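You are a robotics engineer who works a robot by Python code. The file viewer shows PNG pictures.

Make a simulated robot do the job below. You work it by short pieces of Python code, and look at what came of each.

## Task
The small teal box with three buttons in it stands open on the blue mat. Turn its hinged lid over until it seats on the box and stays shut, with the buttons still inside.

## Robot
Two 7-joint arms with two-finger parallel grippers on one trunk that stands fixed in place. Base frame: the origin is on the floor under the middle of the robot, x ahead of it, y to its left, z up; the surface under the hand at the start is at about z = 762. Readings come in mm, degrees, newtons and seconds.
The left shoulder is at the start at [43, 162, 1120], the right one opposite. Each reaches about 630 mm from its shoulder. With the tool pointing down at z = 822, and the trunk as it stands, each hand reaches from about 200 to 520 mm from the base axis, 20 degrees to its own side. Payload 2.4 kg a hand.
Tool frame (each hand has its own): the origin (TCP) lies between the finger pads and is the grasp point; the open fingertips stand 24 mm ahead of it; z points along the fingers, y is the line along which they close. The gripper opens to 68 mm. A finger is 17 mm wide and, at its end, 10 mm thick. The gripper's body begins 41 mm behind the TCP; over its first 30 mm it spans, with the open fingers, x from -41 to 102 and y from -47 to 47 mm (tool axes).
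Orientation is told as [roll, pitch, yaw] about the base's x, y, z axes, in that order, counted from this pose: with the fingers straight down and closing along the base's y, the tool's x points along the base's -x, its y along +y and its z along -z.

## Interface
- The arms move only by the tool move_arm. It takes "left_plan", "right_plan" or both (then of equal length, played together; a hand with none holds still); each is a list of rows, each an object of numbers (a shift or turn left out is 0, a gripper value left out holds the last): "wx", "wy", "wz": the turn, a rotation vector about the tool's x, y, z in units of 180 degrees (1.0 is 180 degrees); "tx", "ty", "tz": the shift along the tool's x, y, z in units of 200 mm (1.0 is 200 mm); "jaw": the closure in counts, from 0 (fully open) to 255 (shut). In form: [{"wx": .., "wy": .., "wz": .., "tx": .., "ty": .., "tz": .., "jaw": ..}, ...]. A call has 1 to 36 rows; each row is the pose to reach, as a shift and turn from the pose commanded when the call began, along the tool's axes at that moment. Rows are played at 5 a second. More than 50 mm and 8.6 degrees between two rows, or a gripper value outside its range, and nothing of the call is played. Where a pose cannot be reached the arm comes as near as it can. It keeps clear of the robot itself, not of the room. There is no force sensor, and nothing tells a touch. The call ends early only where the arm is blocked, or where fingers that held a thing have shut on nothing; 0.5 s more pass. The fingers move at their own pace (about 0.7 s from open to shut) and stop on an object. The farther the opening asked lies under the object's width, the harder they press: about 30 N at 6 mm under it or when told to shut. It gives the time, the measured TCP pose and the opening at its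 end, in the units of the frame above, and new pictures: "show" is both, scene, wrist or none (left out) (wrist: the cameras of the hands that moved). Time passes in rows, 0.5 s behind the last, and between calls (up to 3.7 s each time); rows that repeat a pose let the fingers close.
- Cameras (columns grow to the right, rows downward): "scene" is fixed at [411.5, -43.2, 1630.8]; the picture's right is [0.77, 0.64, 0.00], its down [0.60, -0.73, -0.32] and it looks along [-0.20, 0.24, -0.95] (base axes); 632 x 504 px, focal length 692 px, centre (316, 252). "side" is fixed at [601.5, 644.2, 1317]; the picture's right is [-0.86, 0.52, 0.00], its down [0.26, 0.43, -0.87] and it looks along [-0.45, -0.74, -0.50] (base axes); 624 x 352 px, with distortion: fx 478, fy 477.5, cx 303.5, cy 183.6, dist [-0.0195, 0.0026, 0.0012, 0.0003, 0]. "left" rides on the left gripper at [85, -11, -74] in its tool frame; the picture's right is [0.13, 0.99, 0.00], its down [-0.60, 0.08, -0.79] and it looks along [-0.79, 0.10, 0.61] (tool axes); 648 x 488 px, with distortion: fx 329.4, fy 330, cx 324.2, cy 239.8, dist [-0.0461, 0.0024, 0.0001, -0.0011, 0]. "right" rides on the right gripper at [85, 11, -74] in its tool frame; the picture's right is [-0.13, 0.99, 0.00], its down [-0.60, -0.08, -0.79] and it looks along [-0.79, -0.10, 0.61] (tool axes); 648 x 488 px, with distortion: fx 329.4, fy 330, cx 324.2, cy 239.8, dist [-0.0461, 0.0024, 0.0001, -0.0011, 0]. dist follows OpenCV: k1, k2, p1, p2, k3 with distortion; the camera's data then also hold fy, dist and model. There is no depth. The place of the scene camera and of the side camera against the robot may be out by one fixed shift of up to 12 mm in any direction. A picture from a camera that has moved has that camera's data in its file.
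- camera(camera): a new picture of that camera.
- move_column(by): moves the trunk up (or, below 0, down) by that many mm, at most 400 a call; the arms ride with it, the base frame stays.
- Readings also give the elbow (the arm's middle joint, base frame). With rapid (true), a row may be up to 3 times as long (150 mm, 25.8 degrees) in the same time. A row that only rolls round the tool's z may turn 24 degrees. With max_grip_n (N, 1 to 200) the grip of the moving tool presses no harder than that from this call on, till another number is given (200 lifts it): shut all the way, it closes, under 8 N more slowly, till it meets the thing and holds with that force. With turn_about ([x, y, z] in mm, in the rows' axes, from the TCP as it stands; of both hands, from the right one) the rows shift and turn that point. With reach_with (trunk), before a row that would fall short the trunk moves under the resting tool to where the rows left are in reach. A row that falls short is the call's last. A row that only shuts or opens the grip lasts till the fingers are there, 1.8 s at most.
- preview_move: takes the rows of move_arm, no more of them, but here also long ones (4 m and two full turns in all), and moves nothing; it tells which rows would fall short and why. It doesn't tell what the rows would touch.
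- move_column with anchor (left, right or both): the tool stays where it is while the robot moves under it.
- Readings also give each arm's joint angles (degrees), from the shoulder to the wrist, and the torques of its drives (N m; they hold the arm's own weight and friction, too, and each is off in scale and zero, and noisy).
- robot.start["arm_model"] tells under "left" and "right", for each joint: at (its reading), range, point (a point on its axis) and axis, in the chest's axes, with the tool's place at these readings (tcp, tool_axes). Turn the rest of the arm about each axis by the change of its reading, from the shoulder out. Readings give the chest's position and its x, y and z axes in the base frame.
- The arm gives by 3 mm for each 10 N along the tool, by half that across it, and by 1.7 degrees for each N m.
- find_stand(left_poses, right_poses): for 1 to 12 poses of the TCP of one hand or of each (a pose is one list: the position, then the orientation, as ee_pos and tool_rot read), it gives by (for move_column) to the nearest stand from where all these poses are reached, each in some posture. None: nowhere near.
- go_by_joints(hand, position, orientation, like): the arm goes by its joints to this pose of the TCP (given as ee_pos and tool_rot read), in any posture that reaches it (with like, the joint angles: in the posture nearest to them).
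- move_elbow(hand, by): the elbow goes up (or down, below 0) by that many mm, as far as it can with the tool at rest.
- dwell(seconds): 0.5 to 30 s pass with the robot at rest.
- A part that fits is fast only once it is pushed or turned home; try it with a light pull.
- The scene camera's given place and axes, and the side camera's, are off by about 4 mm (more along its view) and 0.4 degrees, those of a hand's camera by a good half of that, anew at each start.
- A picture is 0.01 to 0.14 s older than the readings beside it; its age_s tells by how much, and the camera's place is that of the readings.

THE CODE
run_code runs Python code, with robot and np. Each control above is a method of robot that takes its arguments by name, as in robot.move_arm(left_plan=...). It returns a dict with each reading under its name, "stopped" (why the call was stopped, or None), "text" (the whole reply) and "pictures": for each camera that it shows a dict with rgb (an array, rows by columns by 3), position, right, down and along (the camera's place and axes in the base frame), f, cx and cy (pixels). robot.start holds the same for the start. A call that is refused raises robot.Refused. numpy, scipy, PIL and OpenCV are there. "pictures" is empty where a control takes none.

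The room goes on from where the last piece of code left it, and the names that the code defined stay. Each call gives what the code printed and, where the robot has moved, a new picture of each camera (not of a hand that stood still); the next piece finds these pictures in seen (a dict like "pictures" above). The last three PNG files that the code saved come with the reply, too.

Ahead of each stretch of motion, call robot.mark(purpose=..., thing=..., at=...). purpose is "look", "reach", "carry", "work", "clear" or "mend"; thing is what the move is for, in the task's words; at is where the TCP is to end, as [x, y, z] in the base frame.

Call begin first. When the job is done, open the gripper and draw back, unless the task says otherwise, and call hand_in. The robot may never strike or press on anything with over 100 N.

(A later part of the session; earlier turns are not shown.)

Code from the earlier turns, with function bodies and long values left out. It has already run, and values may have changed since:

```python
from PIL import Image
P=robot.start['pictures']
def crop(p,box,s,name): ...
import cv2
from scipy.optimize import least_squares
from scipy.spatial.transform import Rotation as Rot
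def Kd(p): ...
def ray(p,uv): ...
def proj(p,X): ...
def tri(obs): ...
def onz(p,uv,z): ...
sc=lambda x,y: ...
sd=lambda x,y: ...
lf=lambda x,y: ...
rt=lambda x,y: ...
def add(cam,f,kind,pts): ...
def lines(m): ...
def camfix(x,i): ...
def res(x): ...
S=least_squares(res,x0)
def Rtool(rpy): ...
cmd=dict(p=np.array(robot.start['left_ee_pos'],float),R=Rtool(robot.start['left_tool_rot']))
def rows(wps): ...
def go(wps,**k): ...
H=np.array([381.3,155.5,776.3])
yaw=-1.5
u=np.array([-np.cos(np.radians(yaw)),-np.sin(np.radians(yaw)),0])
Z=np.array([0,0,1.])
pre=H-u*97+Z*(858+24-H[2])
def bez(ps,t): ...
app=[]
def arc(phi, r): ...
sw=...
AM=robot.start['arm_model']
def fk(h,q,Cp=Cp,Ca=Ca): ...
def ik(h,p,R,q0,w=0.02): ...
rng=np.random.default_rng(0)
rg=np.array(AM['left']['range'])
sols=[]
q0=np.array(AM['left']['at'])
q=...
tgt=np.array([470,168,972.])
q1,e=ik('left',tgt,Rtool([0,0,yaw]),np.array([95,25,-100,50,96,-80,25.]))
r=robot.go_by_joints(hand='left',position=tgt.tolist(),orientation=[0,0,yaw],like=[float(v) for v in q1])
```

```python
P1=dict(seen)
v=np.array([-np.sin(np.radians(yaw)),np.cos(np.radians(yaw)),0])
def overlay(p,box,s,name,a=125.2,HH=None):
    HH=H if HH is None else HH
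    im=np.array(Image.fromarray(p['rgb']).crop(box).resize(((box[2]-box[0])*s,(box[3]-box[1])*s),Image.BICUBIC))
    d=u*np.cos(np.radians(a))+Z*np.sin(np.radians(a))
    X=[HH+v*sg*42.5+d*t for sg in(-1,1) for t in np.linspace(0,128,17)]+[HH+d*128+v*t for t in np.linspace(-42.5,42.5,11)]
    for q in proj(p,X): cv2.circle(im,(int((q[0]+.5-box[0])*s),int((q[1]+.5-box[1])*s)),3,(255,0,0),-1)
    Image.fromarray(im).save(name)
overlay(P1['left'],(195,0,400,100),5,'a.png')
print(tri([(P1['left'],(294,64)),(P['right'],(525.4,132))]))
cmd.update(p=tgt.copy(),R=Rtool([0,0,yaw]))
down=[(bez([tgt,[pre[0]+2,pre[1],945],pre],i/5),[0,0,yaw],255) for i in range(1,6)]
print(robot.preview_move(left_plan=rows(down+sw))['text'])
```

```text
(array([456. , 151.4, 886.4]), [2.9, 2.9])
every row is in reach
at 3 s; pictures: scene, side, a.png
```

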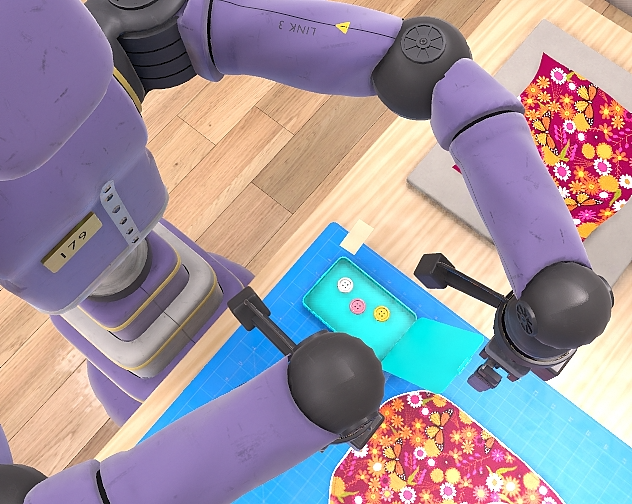

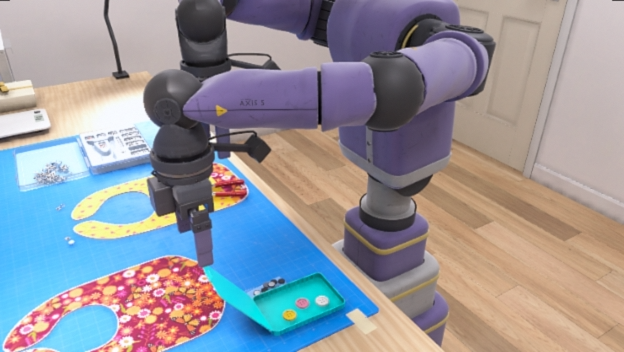

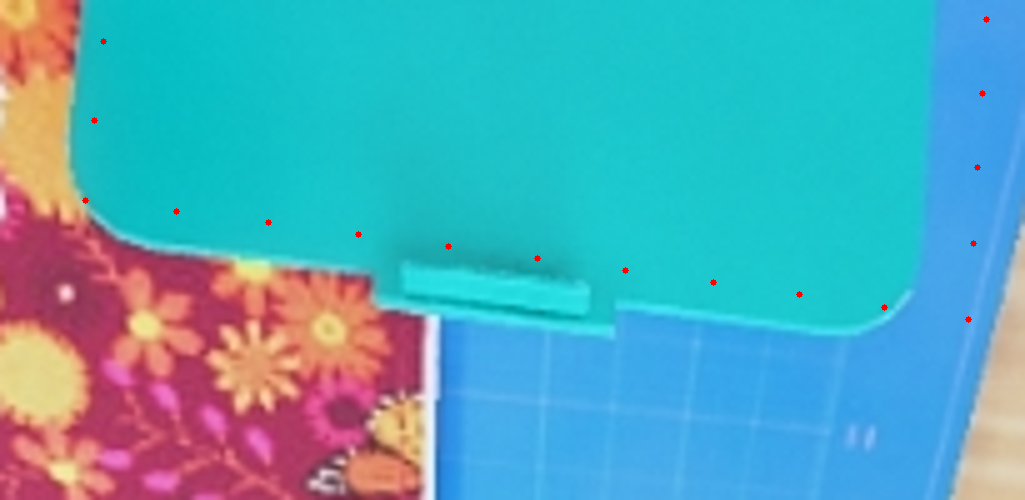

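```python
l2=lambda x,y:np.array([195+x/5-.5,y/5-.5])
obs2=[('lidR',l2(80,10)),('lidR',l2(69,140)),('lidL',l2(936,10)),('lidL',l2(921,240)),('lidT',l2(170,253)),('lidT',l2(360,275)),('lidT',l2(630,305)),('lidT',l2(820,331))]
def res2(x):
    r=list(res(x[:40]));Ls=lines(x[:7]);t,R=camfix(x,2)
    for kind,uv in obs2:
        o,d=ray(P1['left'],uv);o=o+t+x[40:43];d=Rot.from_rotvec(np.radians(x[43:46])).apply(R.apply(d))
        a,b=Ls[kind];n=np.cross(d,b);r.append((a-o)@n/np.linalg.norm(n)/0.4)
    return np.r_[r,x[40:43]/1.0,x[43:46]/0.25]
S2=least_squares(res2,np.r_[S.x,np.zeros(6)]);print(S2.x[:7].round(1),S2.x[7:31].reshape(4,6).round(1),S2.x[31:].round(1),S2.fun[-14:].round(1))
print(lines(S2.x[:7])['lidT'])
```

```text
[383.2 155.1 772.2  -1.5 129.2  85.9 125.2] [[-2.1 -7.8 -0.2  0.6  0.1 -0.6]
 [-2.4 -2.4 -1.3  0.6  0.1  0.7]
 [-1.6  1.4  1.   0.2 -0.   0. ]
 [ 1.9 -0.8 -0.9 -0.  -0.1 -0.2]] [ 2.839e+02  1.717e+02  7.661e+02  3.136e+02  1.597e+02  7.654e+02
  3.436e+02  1.714e+02  7.647e+02 -8.000e-01  1.000e+00  2.000e-01
  3.000e-01  1.000e-01 -1.000e-01] [-0.3  0.6 -0.  -0.6 -0.7 -0.5  0.5  0.5 -0.8  1.   0.2  1.1  0.5 -0.2]
(array([457.56616136, 153.22512749, 877.78281489]), array([0.0255151 , 0.99967444, 0.        ]))
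at 3 s; pictures: none, as the robot has not moved
```

```python
H=np.array([383.5,154.0,774.0])
def behind(dx,ov): # finger face dx beyond the hinge, reaching ov below the lid's edge
    return H-u*(dx+8.5)+Z*(np.sqrt(133**2-dx**2)-ov+24)
pre=H-u*97+Z*(857+24-H[2])
O=[0,0,yaw]
down=[(bez([tgt,[pre[0]+2,pre[1],945],pre],t),O,255) for t in (0.15,0.36,0.58,0.78,0.93)]
w=down+[(pre+u*2,O,255)]+[(behind(dx,ov),O,255) for dx,ov in [(80,23),(74,22.5),(67,21.5),(60,20.5),(54,20)]]
for a in w: print(a[0].round(1))
robot.mark(purpose='work',thing='hinged lid of the teal box',at=w[-1][0].tolist())
r=go(w)
```

```text
[473.4 163.4 963.1]
[477.1 158.2 947.8]
[479.6 154.4 928.2]
[480.6 152.3 907.4]
[480.7 151.5 889.8]
[478.5 151.5 881. ]
[472.  151.7 881.2]
[466.  151.8 886. ]
[459.  152.  891.4]
[452.  152.2 896.2]
[446.  152.4 899.5]
time_s: 6.0
left_ee_pos: [445.3, 150.5, 901.0]
left_tool_rot: [0.0, 0.0, -1.5]
left_opening: 0.0
left_joint angles: [94.1, 33.3, -100.5, 73.9, 91.8, -78.7, 39.2]
left_joint torques: [9.39, -0.31, 3.75, -0.52, 0.09, -0.13, -0.04]
left_elbow: [257.3, 273.6, 1109.9]
right_ee_pos: [377.8, 11.0, 1020.0]
right_tool_rot: [-0.1, 0.1, 0.0]
right_opening: 68.3
right_joint angles: [112.5, 12.6, -97.4, 84.2, -73.2, 88.2, -109.8]
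right_joint torques: [7.93, -0.34, 3.75, -0.85, -0.08, -0.06, 0.06]
right_elbow: [273.1, -188.8, 1187.2]
left joints allow a turn about the tool's z of: [210.0, -130.0]
trunk travel left (down, up): [-334.0, 515.0]
chest position: [29.9, 1.3, 1121.5]
chest axes: [[0.995, -0.0001, -0.1], [0.0, 1.0, -0.0009], [0.1, 0.0009, 0.995]]
at 6 s; pictures: scene, left, side
```

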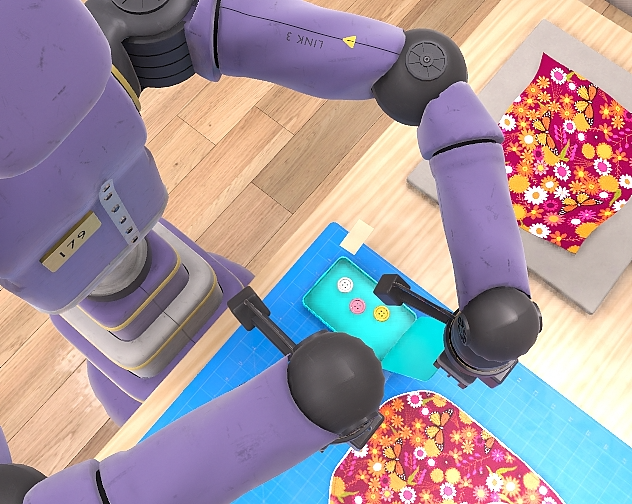

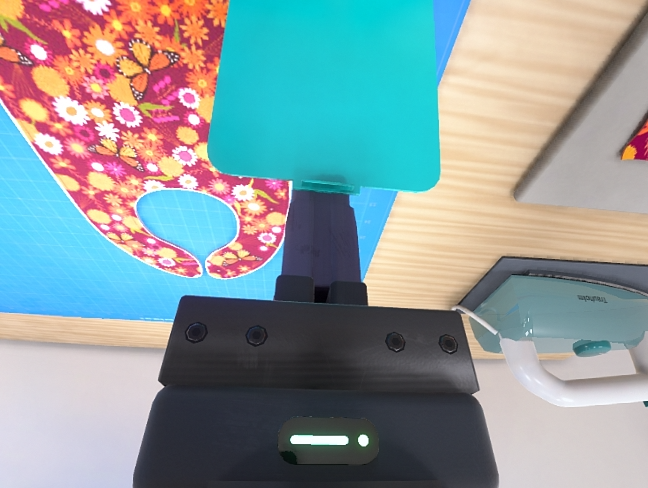

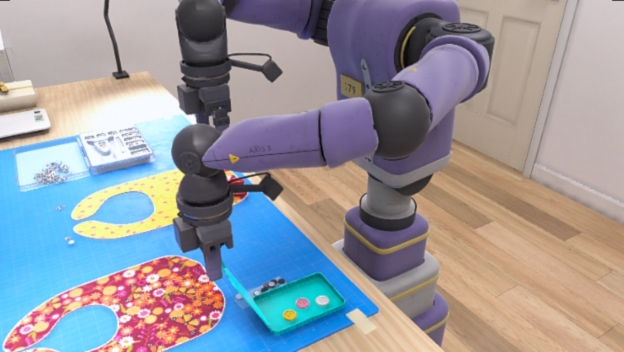

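```python
p=seen['left'];o,d=ray(p,(325,191));tcp=np.array(r['left_ee_pos'])
X=o+d*((tcp[0]-8.5-o[0])/d[0]);print(X.round(1),'overlap',X[2]-(tcp[2]-24),'radius',np.linalg.norm((X-H)[[0,2]]))
crop(seen['side'],(170,220,365,345),5,'b.png')
crop(p,(195,120,455,320),4,'a.png')
def arc(phi,r): return H+u*(r*np.cos(np.radians(phi))-8.5)+Z*(r*np.sin(np.radians(phi))+24)
w=[(arc(ph,rr),O,255) for ph,rr in [(112,116),(105,117.5),(98,119),(90,120),(82,120),(74,120),(66,120),(58,119.5),(50,119.5),(42,119),(34,119),(26,119),(19,119),(13,119),(8,119)]]
print([a[0].round(0).tolist() for a in w])
```

```text
[436.8 150.2 896.7] overlap 19.745475225918653 radius 133.81831596772025
[[435.0, 153.0, 906.0], [422.0, 153.0, 911.0], [409.0, 153.0, 916.0], [392.0, 154.0, 918.0], [375.0, 154.0, 917.0], [359.0, 155.0, 913.0], [343.0, 155.0, 908.0], [329.0, 155.0, 899.0], [315.0, 156.0, 890.0], [304.0, 156.0, 878.0], [293.0, 156.0, 865.0], [285.0, 157.0, 850.0], [280.0, 157.0, 837.0], [276.0, 157.0, 825.0], [274.0, 157.0, 815.0]]
at 6 s; pictures: b.png, a.png
```

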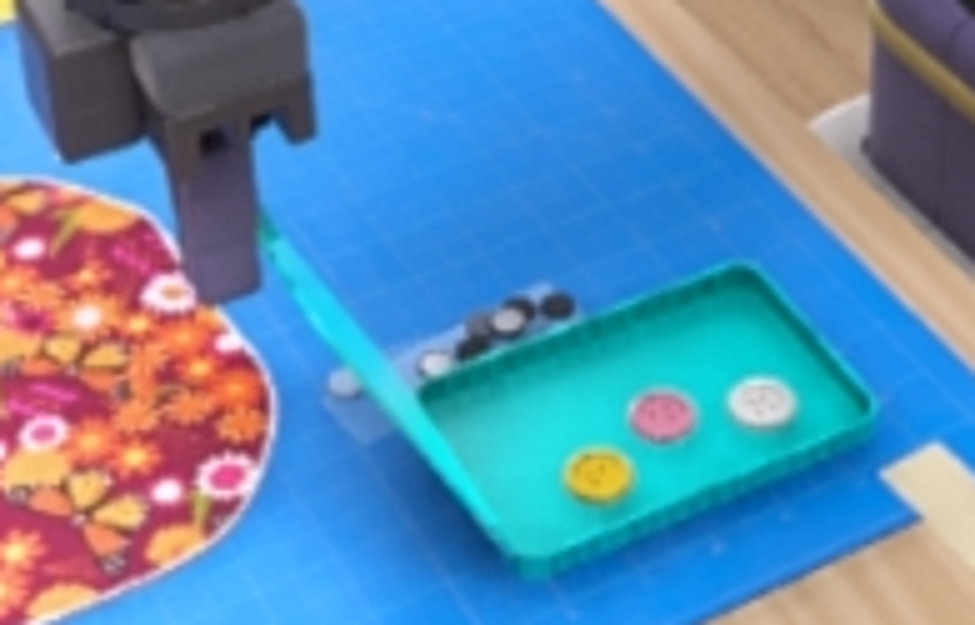

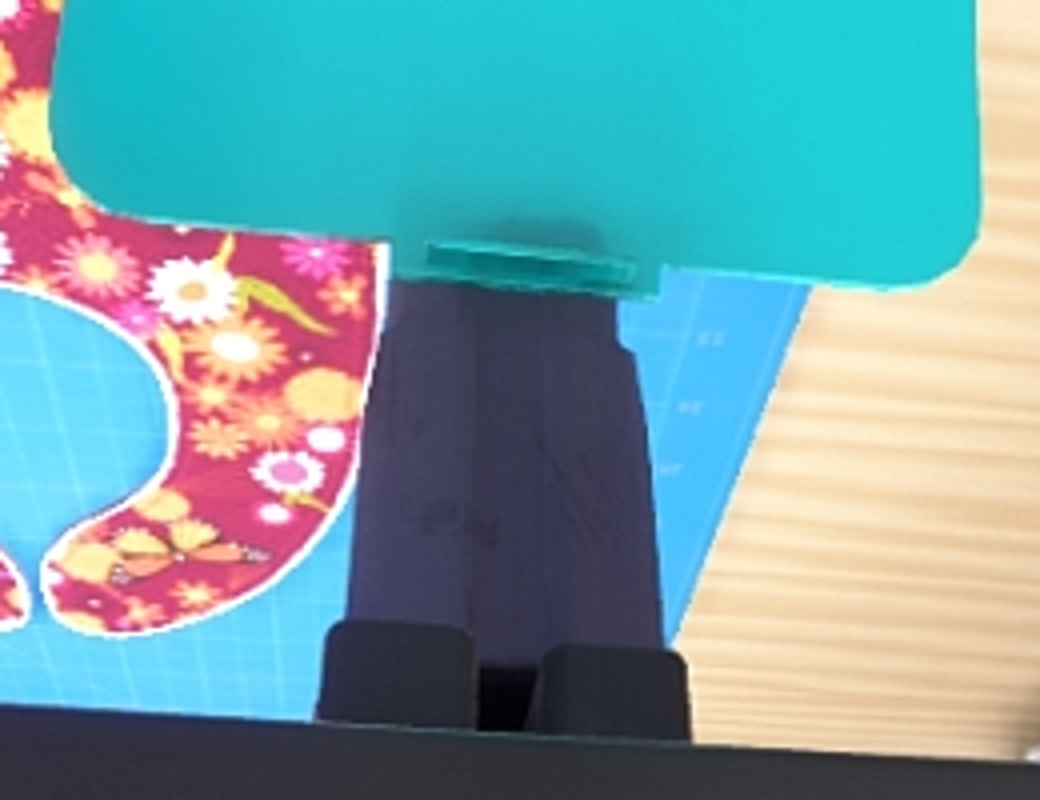

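```python
robot.mark(purpose='work',thing='hinged lid of the teal box',at=w[-1][0].tolist())
r=go(w,show='both')
ps=robot.camera(camera='side')['pictures']['side']
crop(ps,(220,220,380,345),6,'b.png')
```

```text
time_s: 10.0
left_ee_pos: [274.7, 157.4, 814.5]
left_tool_rot: [-0.1, 0.1, -1.5]
left_opening: 0.0
left_joint angles: [83.4, 55.1, -111.9, 124.0, 64.8, -68.3, 73.7]
left_joint torques: [6.4, 0.42, 3.13, 0.91, 0.06, -0.04, -0.02]
left_elbow: [196.0, 345.2, 1073.9]
right_ee_pos: [377.8, 11.0, 1020.1]
right_tool_rot: [-0.1, 0.1, 0.0]
right_opening: 68.3
right_joint angles: [112.9, 12.6, -97.2, 83.8, -72.9, 88.7, -110.1]
right_joint torques: [8.0, 0.0, 3.63, -0.81, -0.09, -0.12, 0.09]
right_elbow: [275.3, -189.9, 1184.6]
left joints allow a turn about the tool's z of: [250.0, -100.0]
trunk travel left (down, up): [-334.0, 515.0]
chest position: [29.7, 0.8, 1118.0]
chest axes: [[0.9949, -0.0001, -0.1011], [0.0, 1.0, -0.0012], [0.1011, 0.0012, 0.9949]]
at 10 s; pictures: scene, left, side, b.png
```

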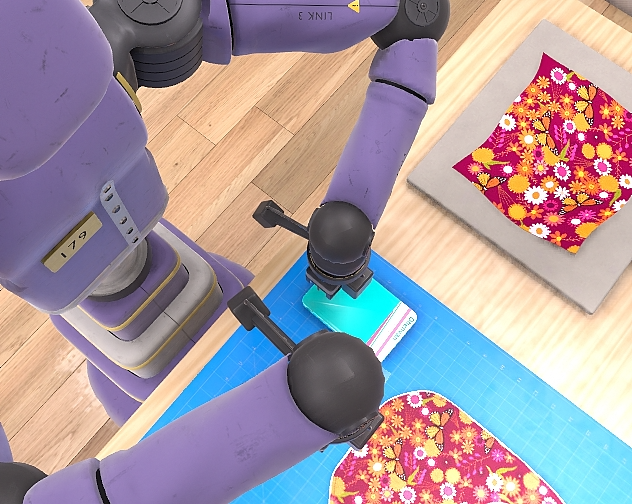

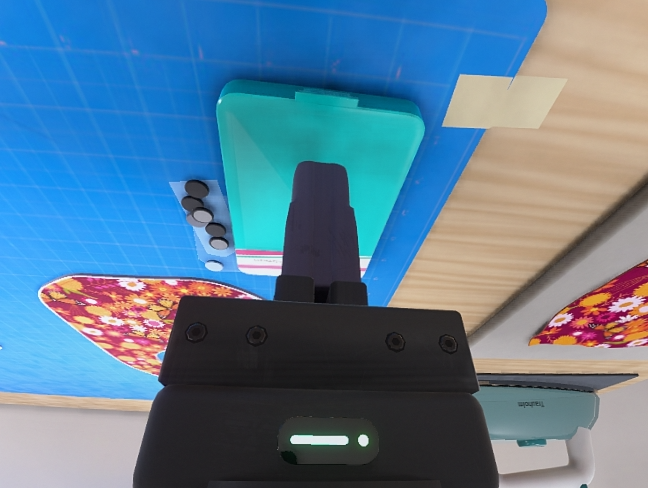

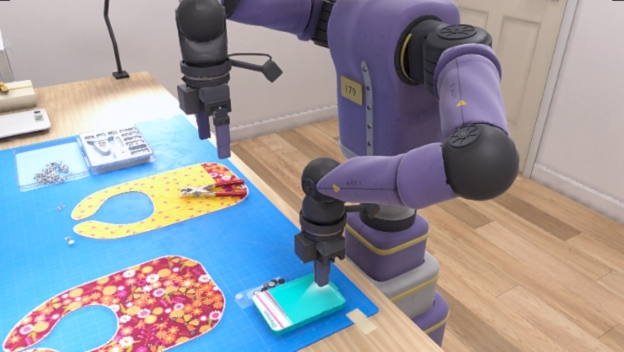

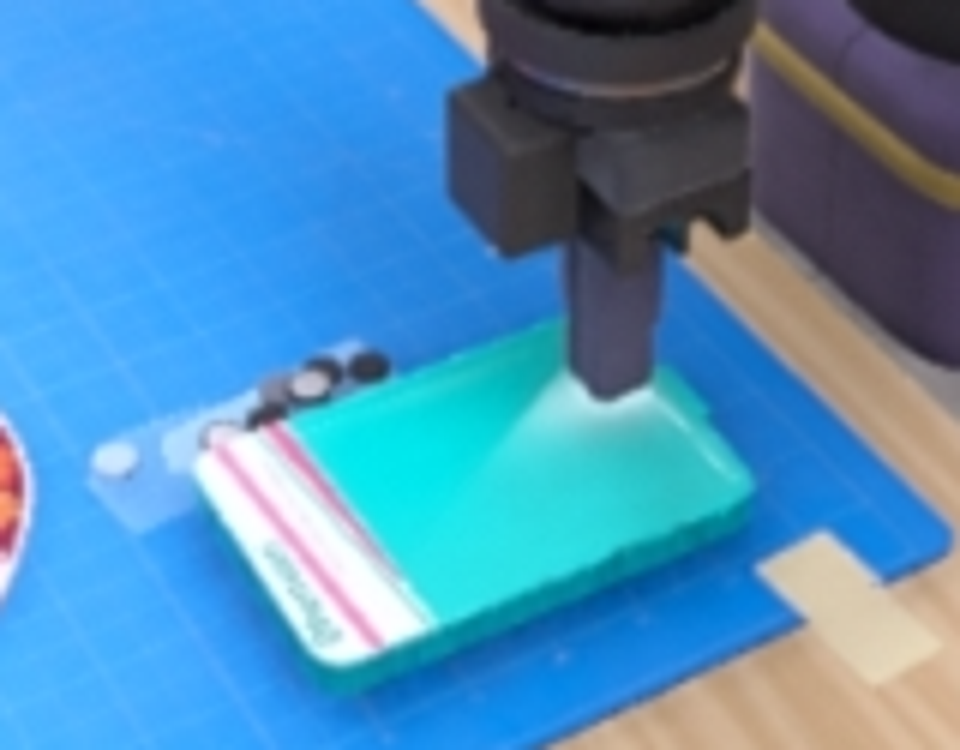

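```python
P2=dict(seen);p=P2['left']
crop(p,(205,65,440,185),5,'a.png')
for z in (772,774,776,778,780):
    a=onz(p,(218,125),z);b=onz(p,(421,145),z);print(z,a,b,round(float((b-a)@v),1),onz(p,(326,98),z),onz(p,(270,97),z),onz(p,(380,109),z))
print([onz(p,q,762) for q in [(250,80),(400,98)]])
```

```text
772 [270.2 112.4 772. ] [271.  197.6 772. ] 85.2 [254.3 154.8 772. ] [256.1 133.8 772. ] [256.5 176.2 772. ]
774 [268.9 113.  774. ] [269.6 196.7 774. ] 83.7 [253.2 154.7 774. ] [254.9 134.  774. ] [255.4 175.7 774. ]
776 [267.5 113.6 776. ] [268.2 195.9 776. ] 82.3 [252.1 154.6 776. ] [253.8 134.2 776. ] [254.2 175.2 776. ]
778 [266.1 114.2 778. ] [266.8 195.  778. ] 80.8 [251.  154.4 778. ] [252.7 134.5 778. ] [253.1 174.7 778. ]
780 [264.8 114.8 780. ] [265.4 194.2 780. ] 79.4 [249.9 154.3 780. ] [251.5 134.7 780. ] [252.  174.2 780. ]
[array([255.3, 124.9, 762. ]), array([256.4, 185.6, 762. ])]
at 10 s; pictures: a.png
```

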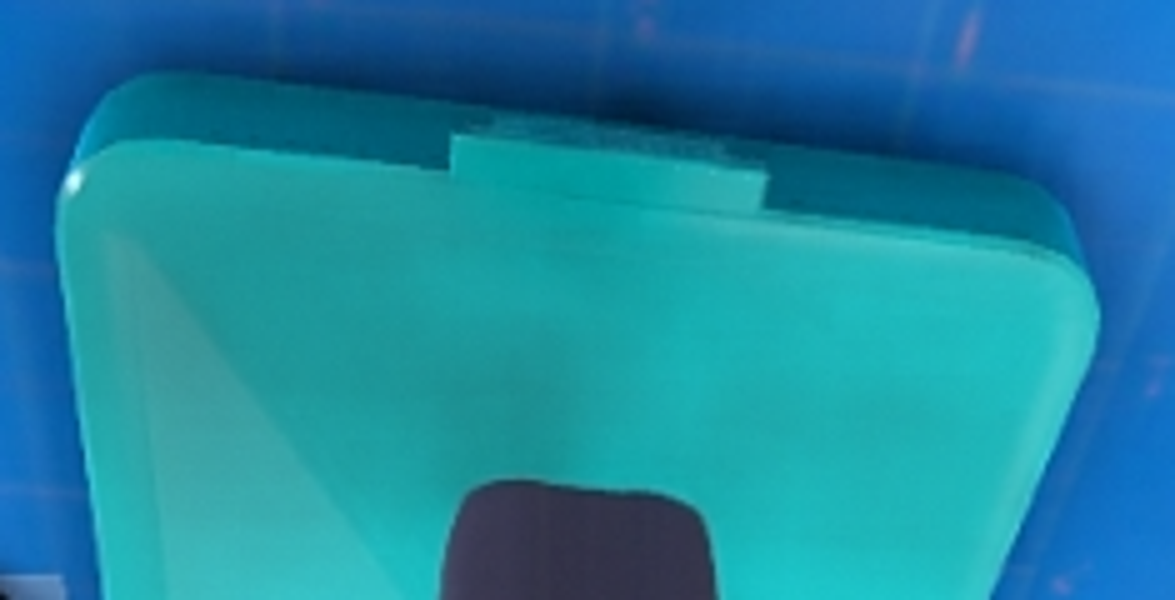

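```python
w=[(np.array(q,float),O,255) for q in [(270,156,807),(268,155.5,801.5),(268,155.5,798),(268,155.5,795.5),(268,155.5,793.5)]]
robot.mark(purpose='work',thing='hinged lid of the teal box',at=w[-1][0].tolist())
r=go(w,show='both')
P3=r['pictures'];crop(P3['left'],(185,85,465,225),4,'a.png')
ps=robot.camera(camera='side')['pictures']['side']
crop(ps,(220,220,380,345),6,'b.png')
```

```text
time_s: 11.3
left_ee_pos: [268.5, 156.4, 798.5]
left_tool_rot: [0.1, -0.1, -1.4]
left_opening: 0.0
left_joint angles: [80.2, 53.8, -112.7, 122.4, 61.3, -66.7, 75.2]
left_joint torques: [2.72, -0.73, 0.72, -0.08, 0.11, 0.71, -0.04]
left_elbow: [197.1, 339.9, 1065.6]
right_ee_pos: [376.8, 11.2, 1020.3]
right_tool_rot: [-0.1, 0.1, 0.0]
right_opening: 68.3
right_joint angles: [112.8, 12.5, -97.3, 83.4, -73.0, 88.7, -110.3]
right_joint torques: [7.56, -0.42, 3.66, -0.89, -0.1, -0.07, 0.07]
right_elbow: [273.0, -185.8, 1183.6]
left joints allow a turn about the tool's z of: [260.0, -100.0]
trunk travel left (down, up): [-334.0, 515.0]
chest position: [28.5, 2.0, 1119.1]
chest axes: [[0.9951, 0.0001, -0.0991], [-0.0003, 1.0, -0.0014], [0.0991, 0.0014, 0.9951]]
at 11 s; pictures: scene, left, side, a.png, b.png
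```

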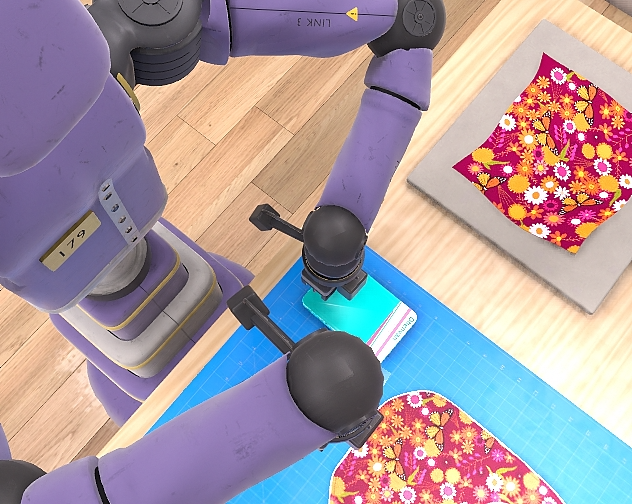

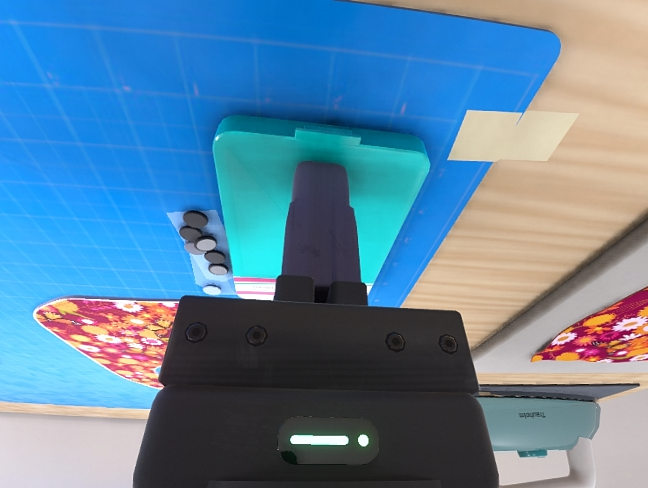

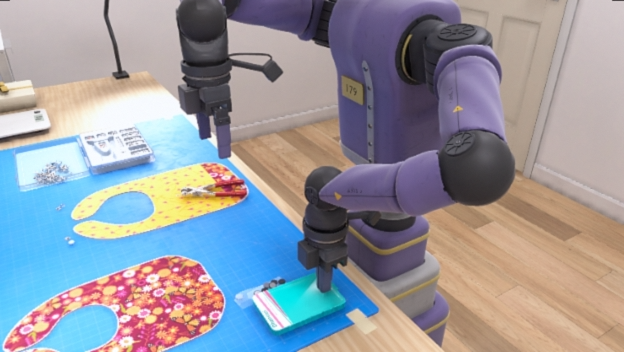

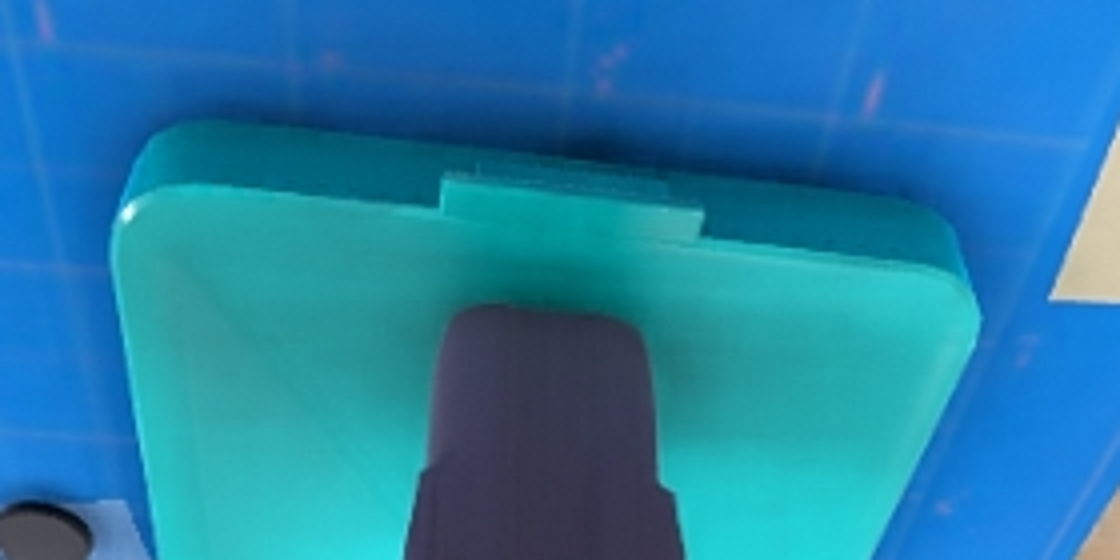

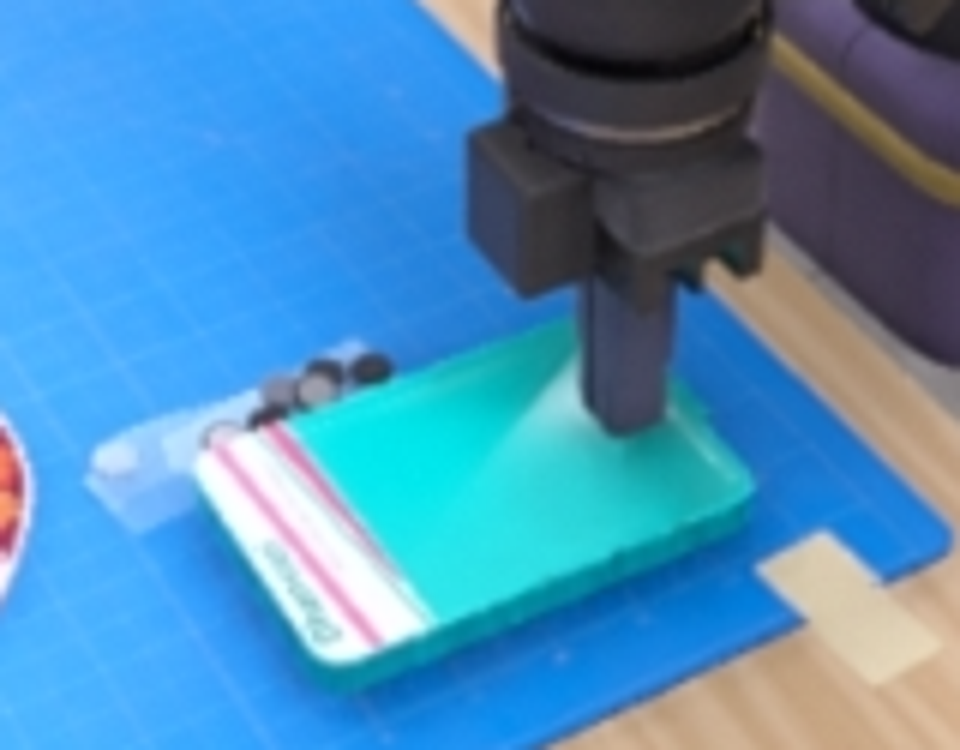

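```python
def avg(cam,n=6):
    ps=[robot.camera(camera=cam)['pictures'][cam] for _ in range(n)]
    q=dict(ps[0]);q['rgb']=np.mean([a['rgb'] for a in ps],0).astype(np.uint8);return q
pl=avg('left');ps=avg('side')
g=pl['rgb'][105:175,205:440].astype(float);g=np.clip((g-np.array([0,70,70]))*2,0,255).astype(np.uint8)
Image.fromarray(g).resize((235*6,70*6),Image.BICUBIC).rotate(180).save('a.png')
crop(ps,(245,270,355,342),10,'b.png')
print(onz(pl,(270,136),774.5),onz(pl,(390,147),774.5),onz(pl,(270,118),762),onz(pl,(390,132),762))
print(onz(pl,(215,160),774.5),onz(pl,(233,280),774.5),onz(pl,(427,175),774.5),onz(pl,(371,283),774.5))
```

```text
[255.6 134.2 774.5] [255.7 177.7 774.5] [256.4 132.9 762. ] [257.7 179.8 762. ]
[268.3 113.1 774.5] [357.9 109.8 774.5] [267.2 195.8 774.5] [352.9 192.  774.5]
at 11 s; pictures: a.png, b.png
```

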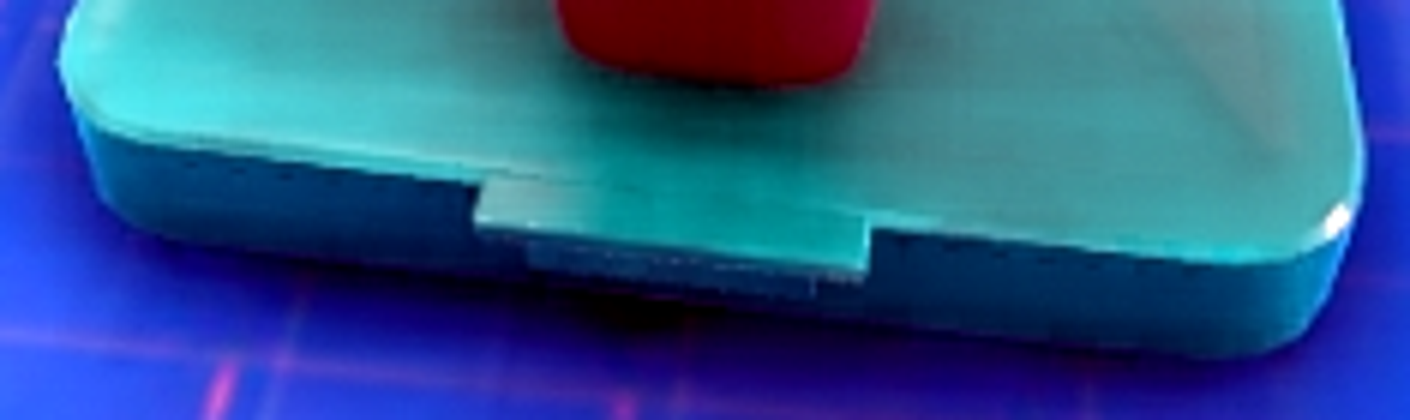

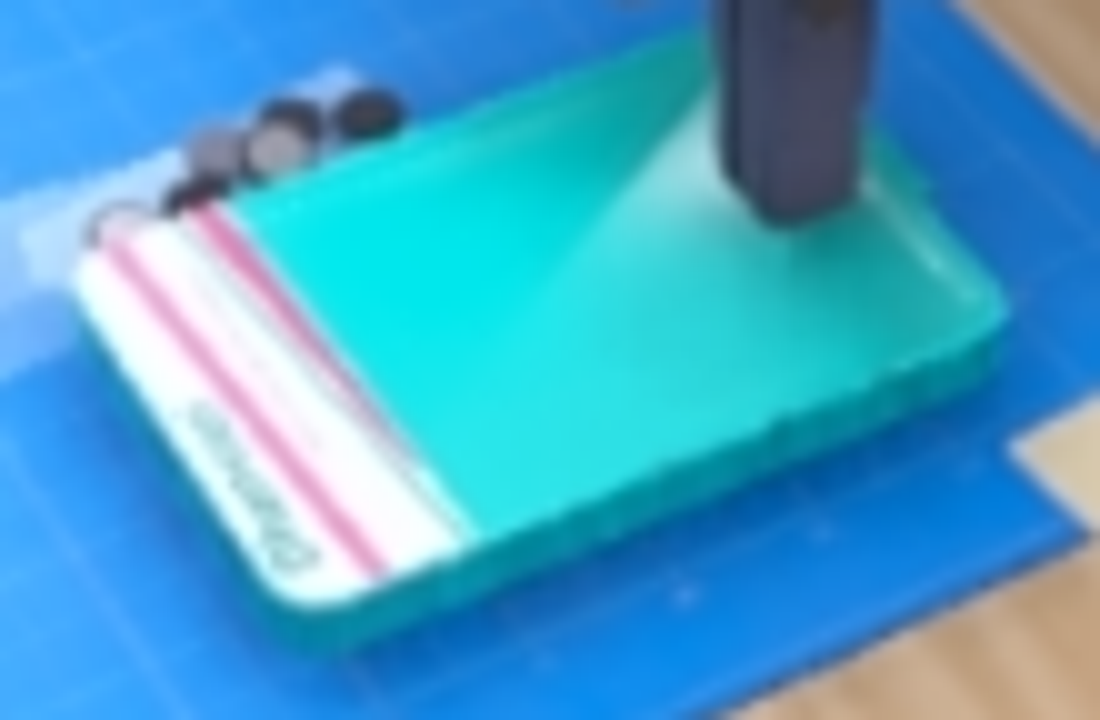

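```python
w=[(np.array(q,float),O,j) for q,j in [((268,155.5,803),255),((268,156,821),255),((266,161,848),130),((263,170,876),0),((260,178,895),0),((259,181,902),0)]]
robot.mark(purpose='clear',thing='teal box',at=w[-1][0].tolist())
r=go(w)
pl2=avg('left');ps2=avg('side');pc=avg('scene',3)
crop(pl2,(200,0,400,130),5,'a.png');crop(ps2,(245,270,355,342),10,'b.png');crop(pc,(280,235,490,415),5,'c.png')
```

```text
time_s: 13.0
left_ee_pos: [259.8, 182.2, 902.4]
left_tool_rot: [-0.4, -0.1, -1.4]
left_opening: 68.2
left_joint angles: [95.6, 68.3, -105.0, 137.1, 78.9, -79.5, 68.4]
left_joint torques: [4.71, -0.2, 2.93, 0.17, 0.0, -0.08, 0.03]
left_elbow: [155.5, 377.4, 1114.2]
right_ee_pos: [377.5, 11.0, 1019.6]
right_tool_rot: [-0.1, 0.1, 0.0]
right_opening: 68.3
right_joint angles: [112.5, 12.6, -97.4, 83.8, -73.2, 88.3, -110.1]
right_joint torques: [8.28, 0.31, 3.75, -0.51, -0.1, -0.1, 0.11]
right_elbow: [272.5, -190.1, 1186.0]
left joints allow a turn about the tool's z of: [240.0, -100.0]
trunk travel left (down, up): [-334.0, 515.0]
chest position: [27.9, 2.8, 1121.3]
chest axes: [[0.9951, -0.0001, -0.0993], [0.0, 1.0, -0.0015], [0.0993, 0.0015, 0.9951]]
at 13 s; pictures: scene, left, side, a.png, b.png, c.png
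```

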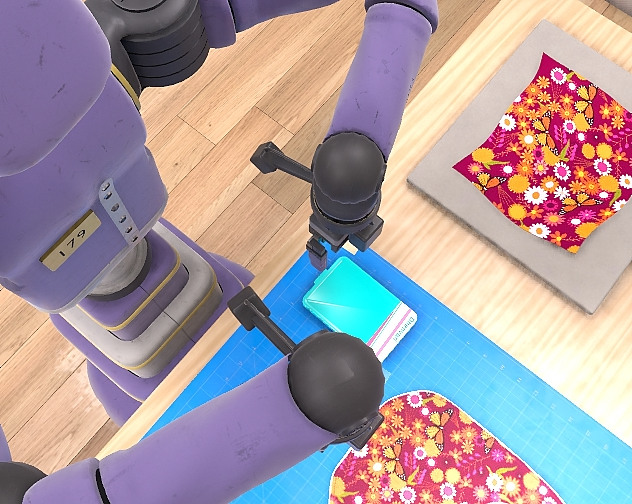

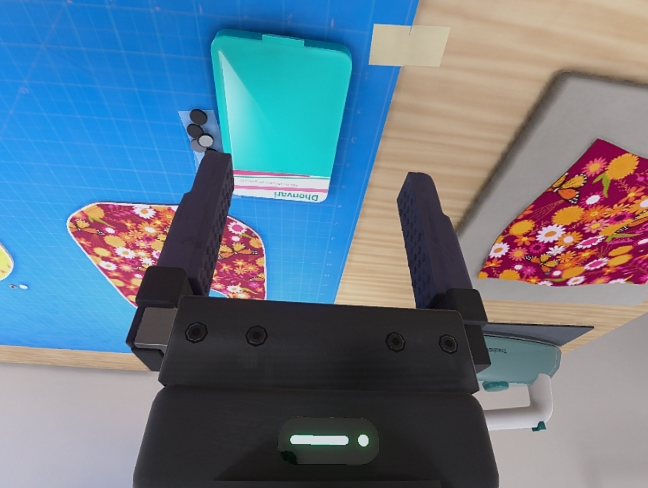

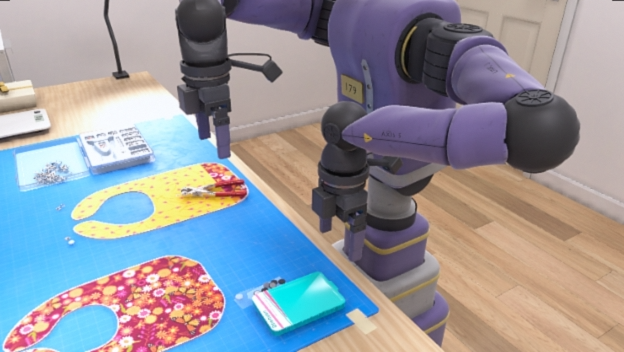

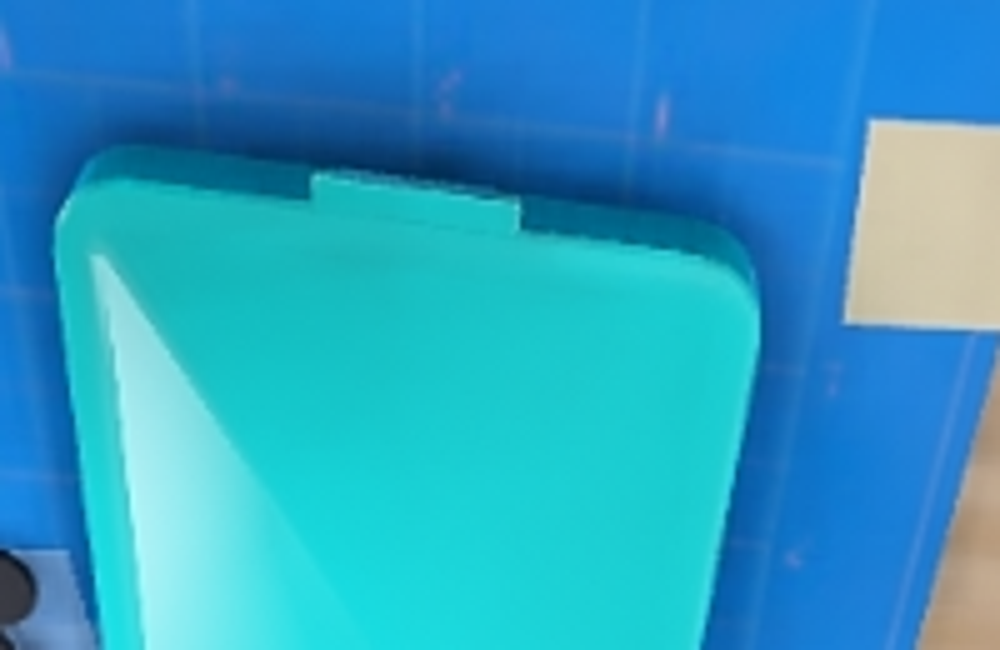

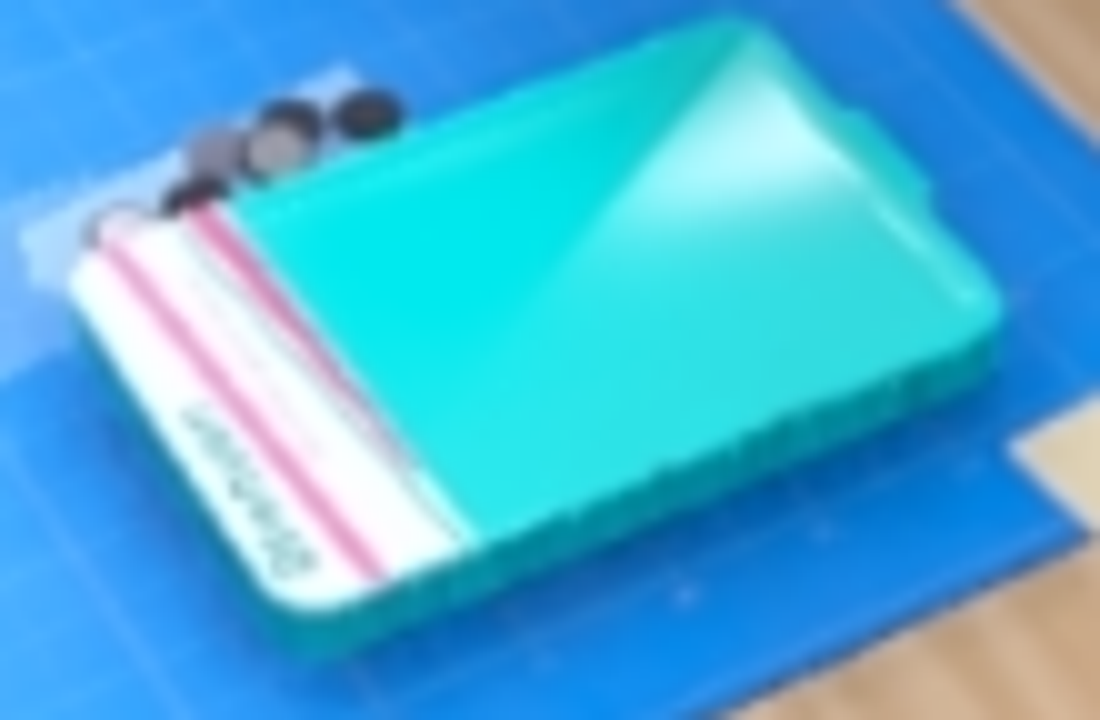

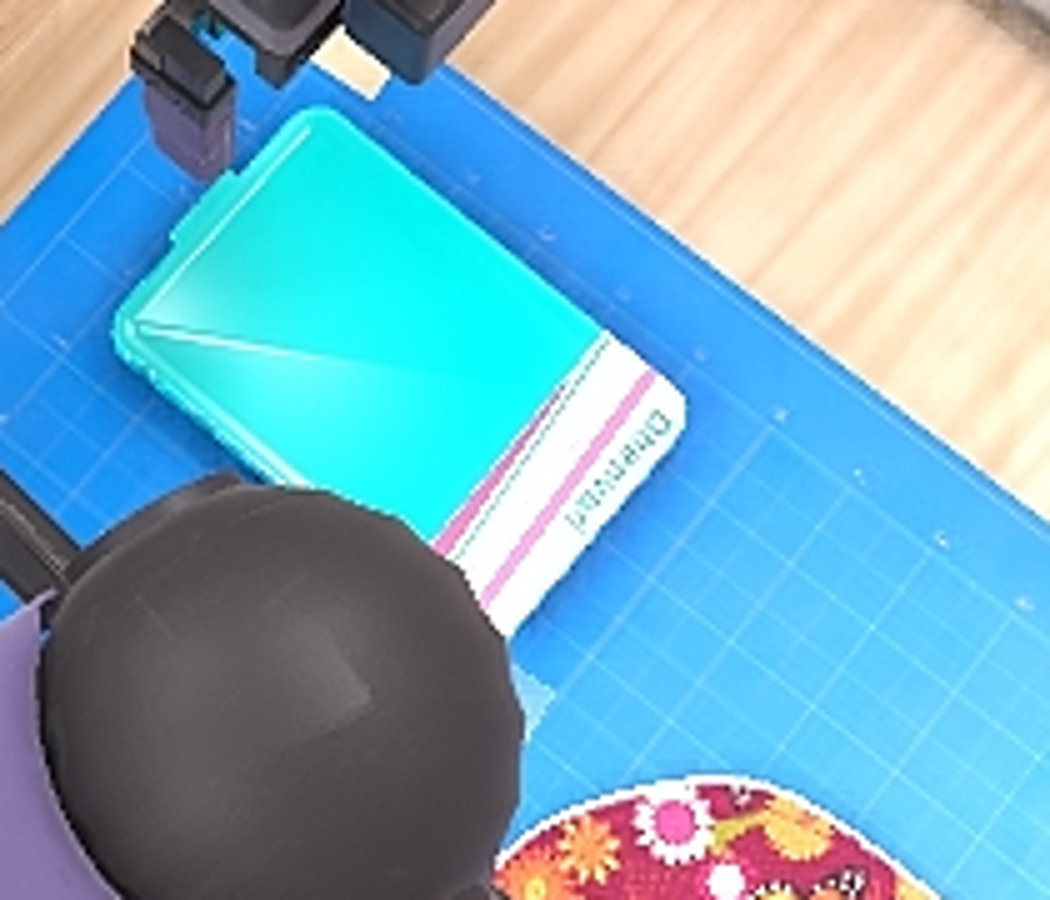

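Request:
hand_in()

```text
Handed in.
```

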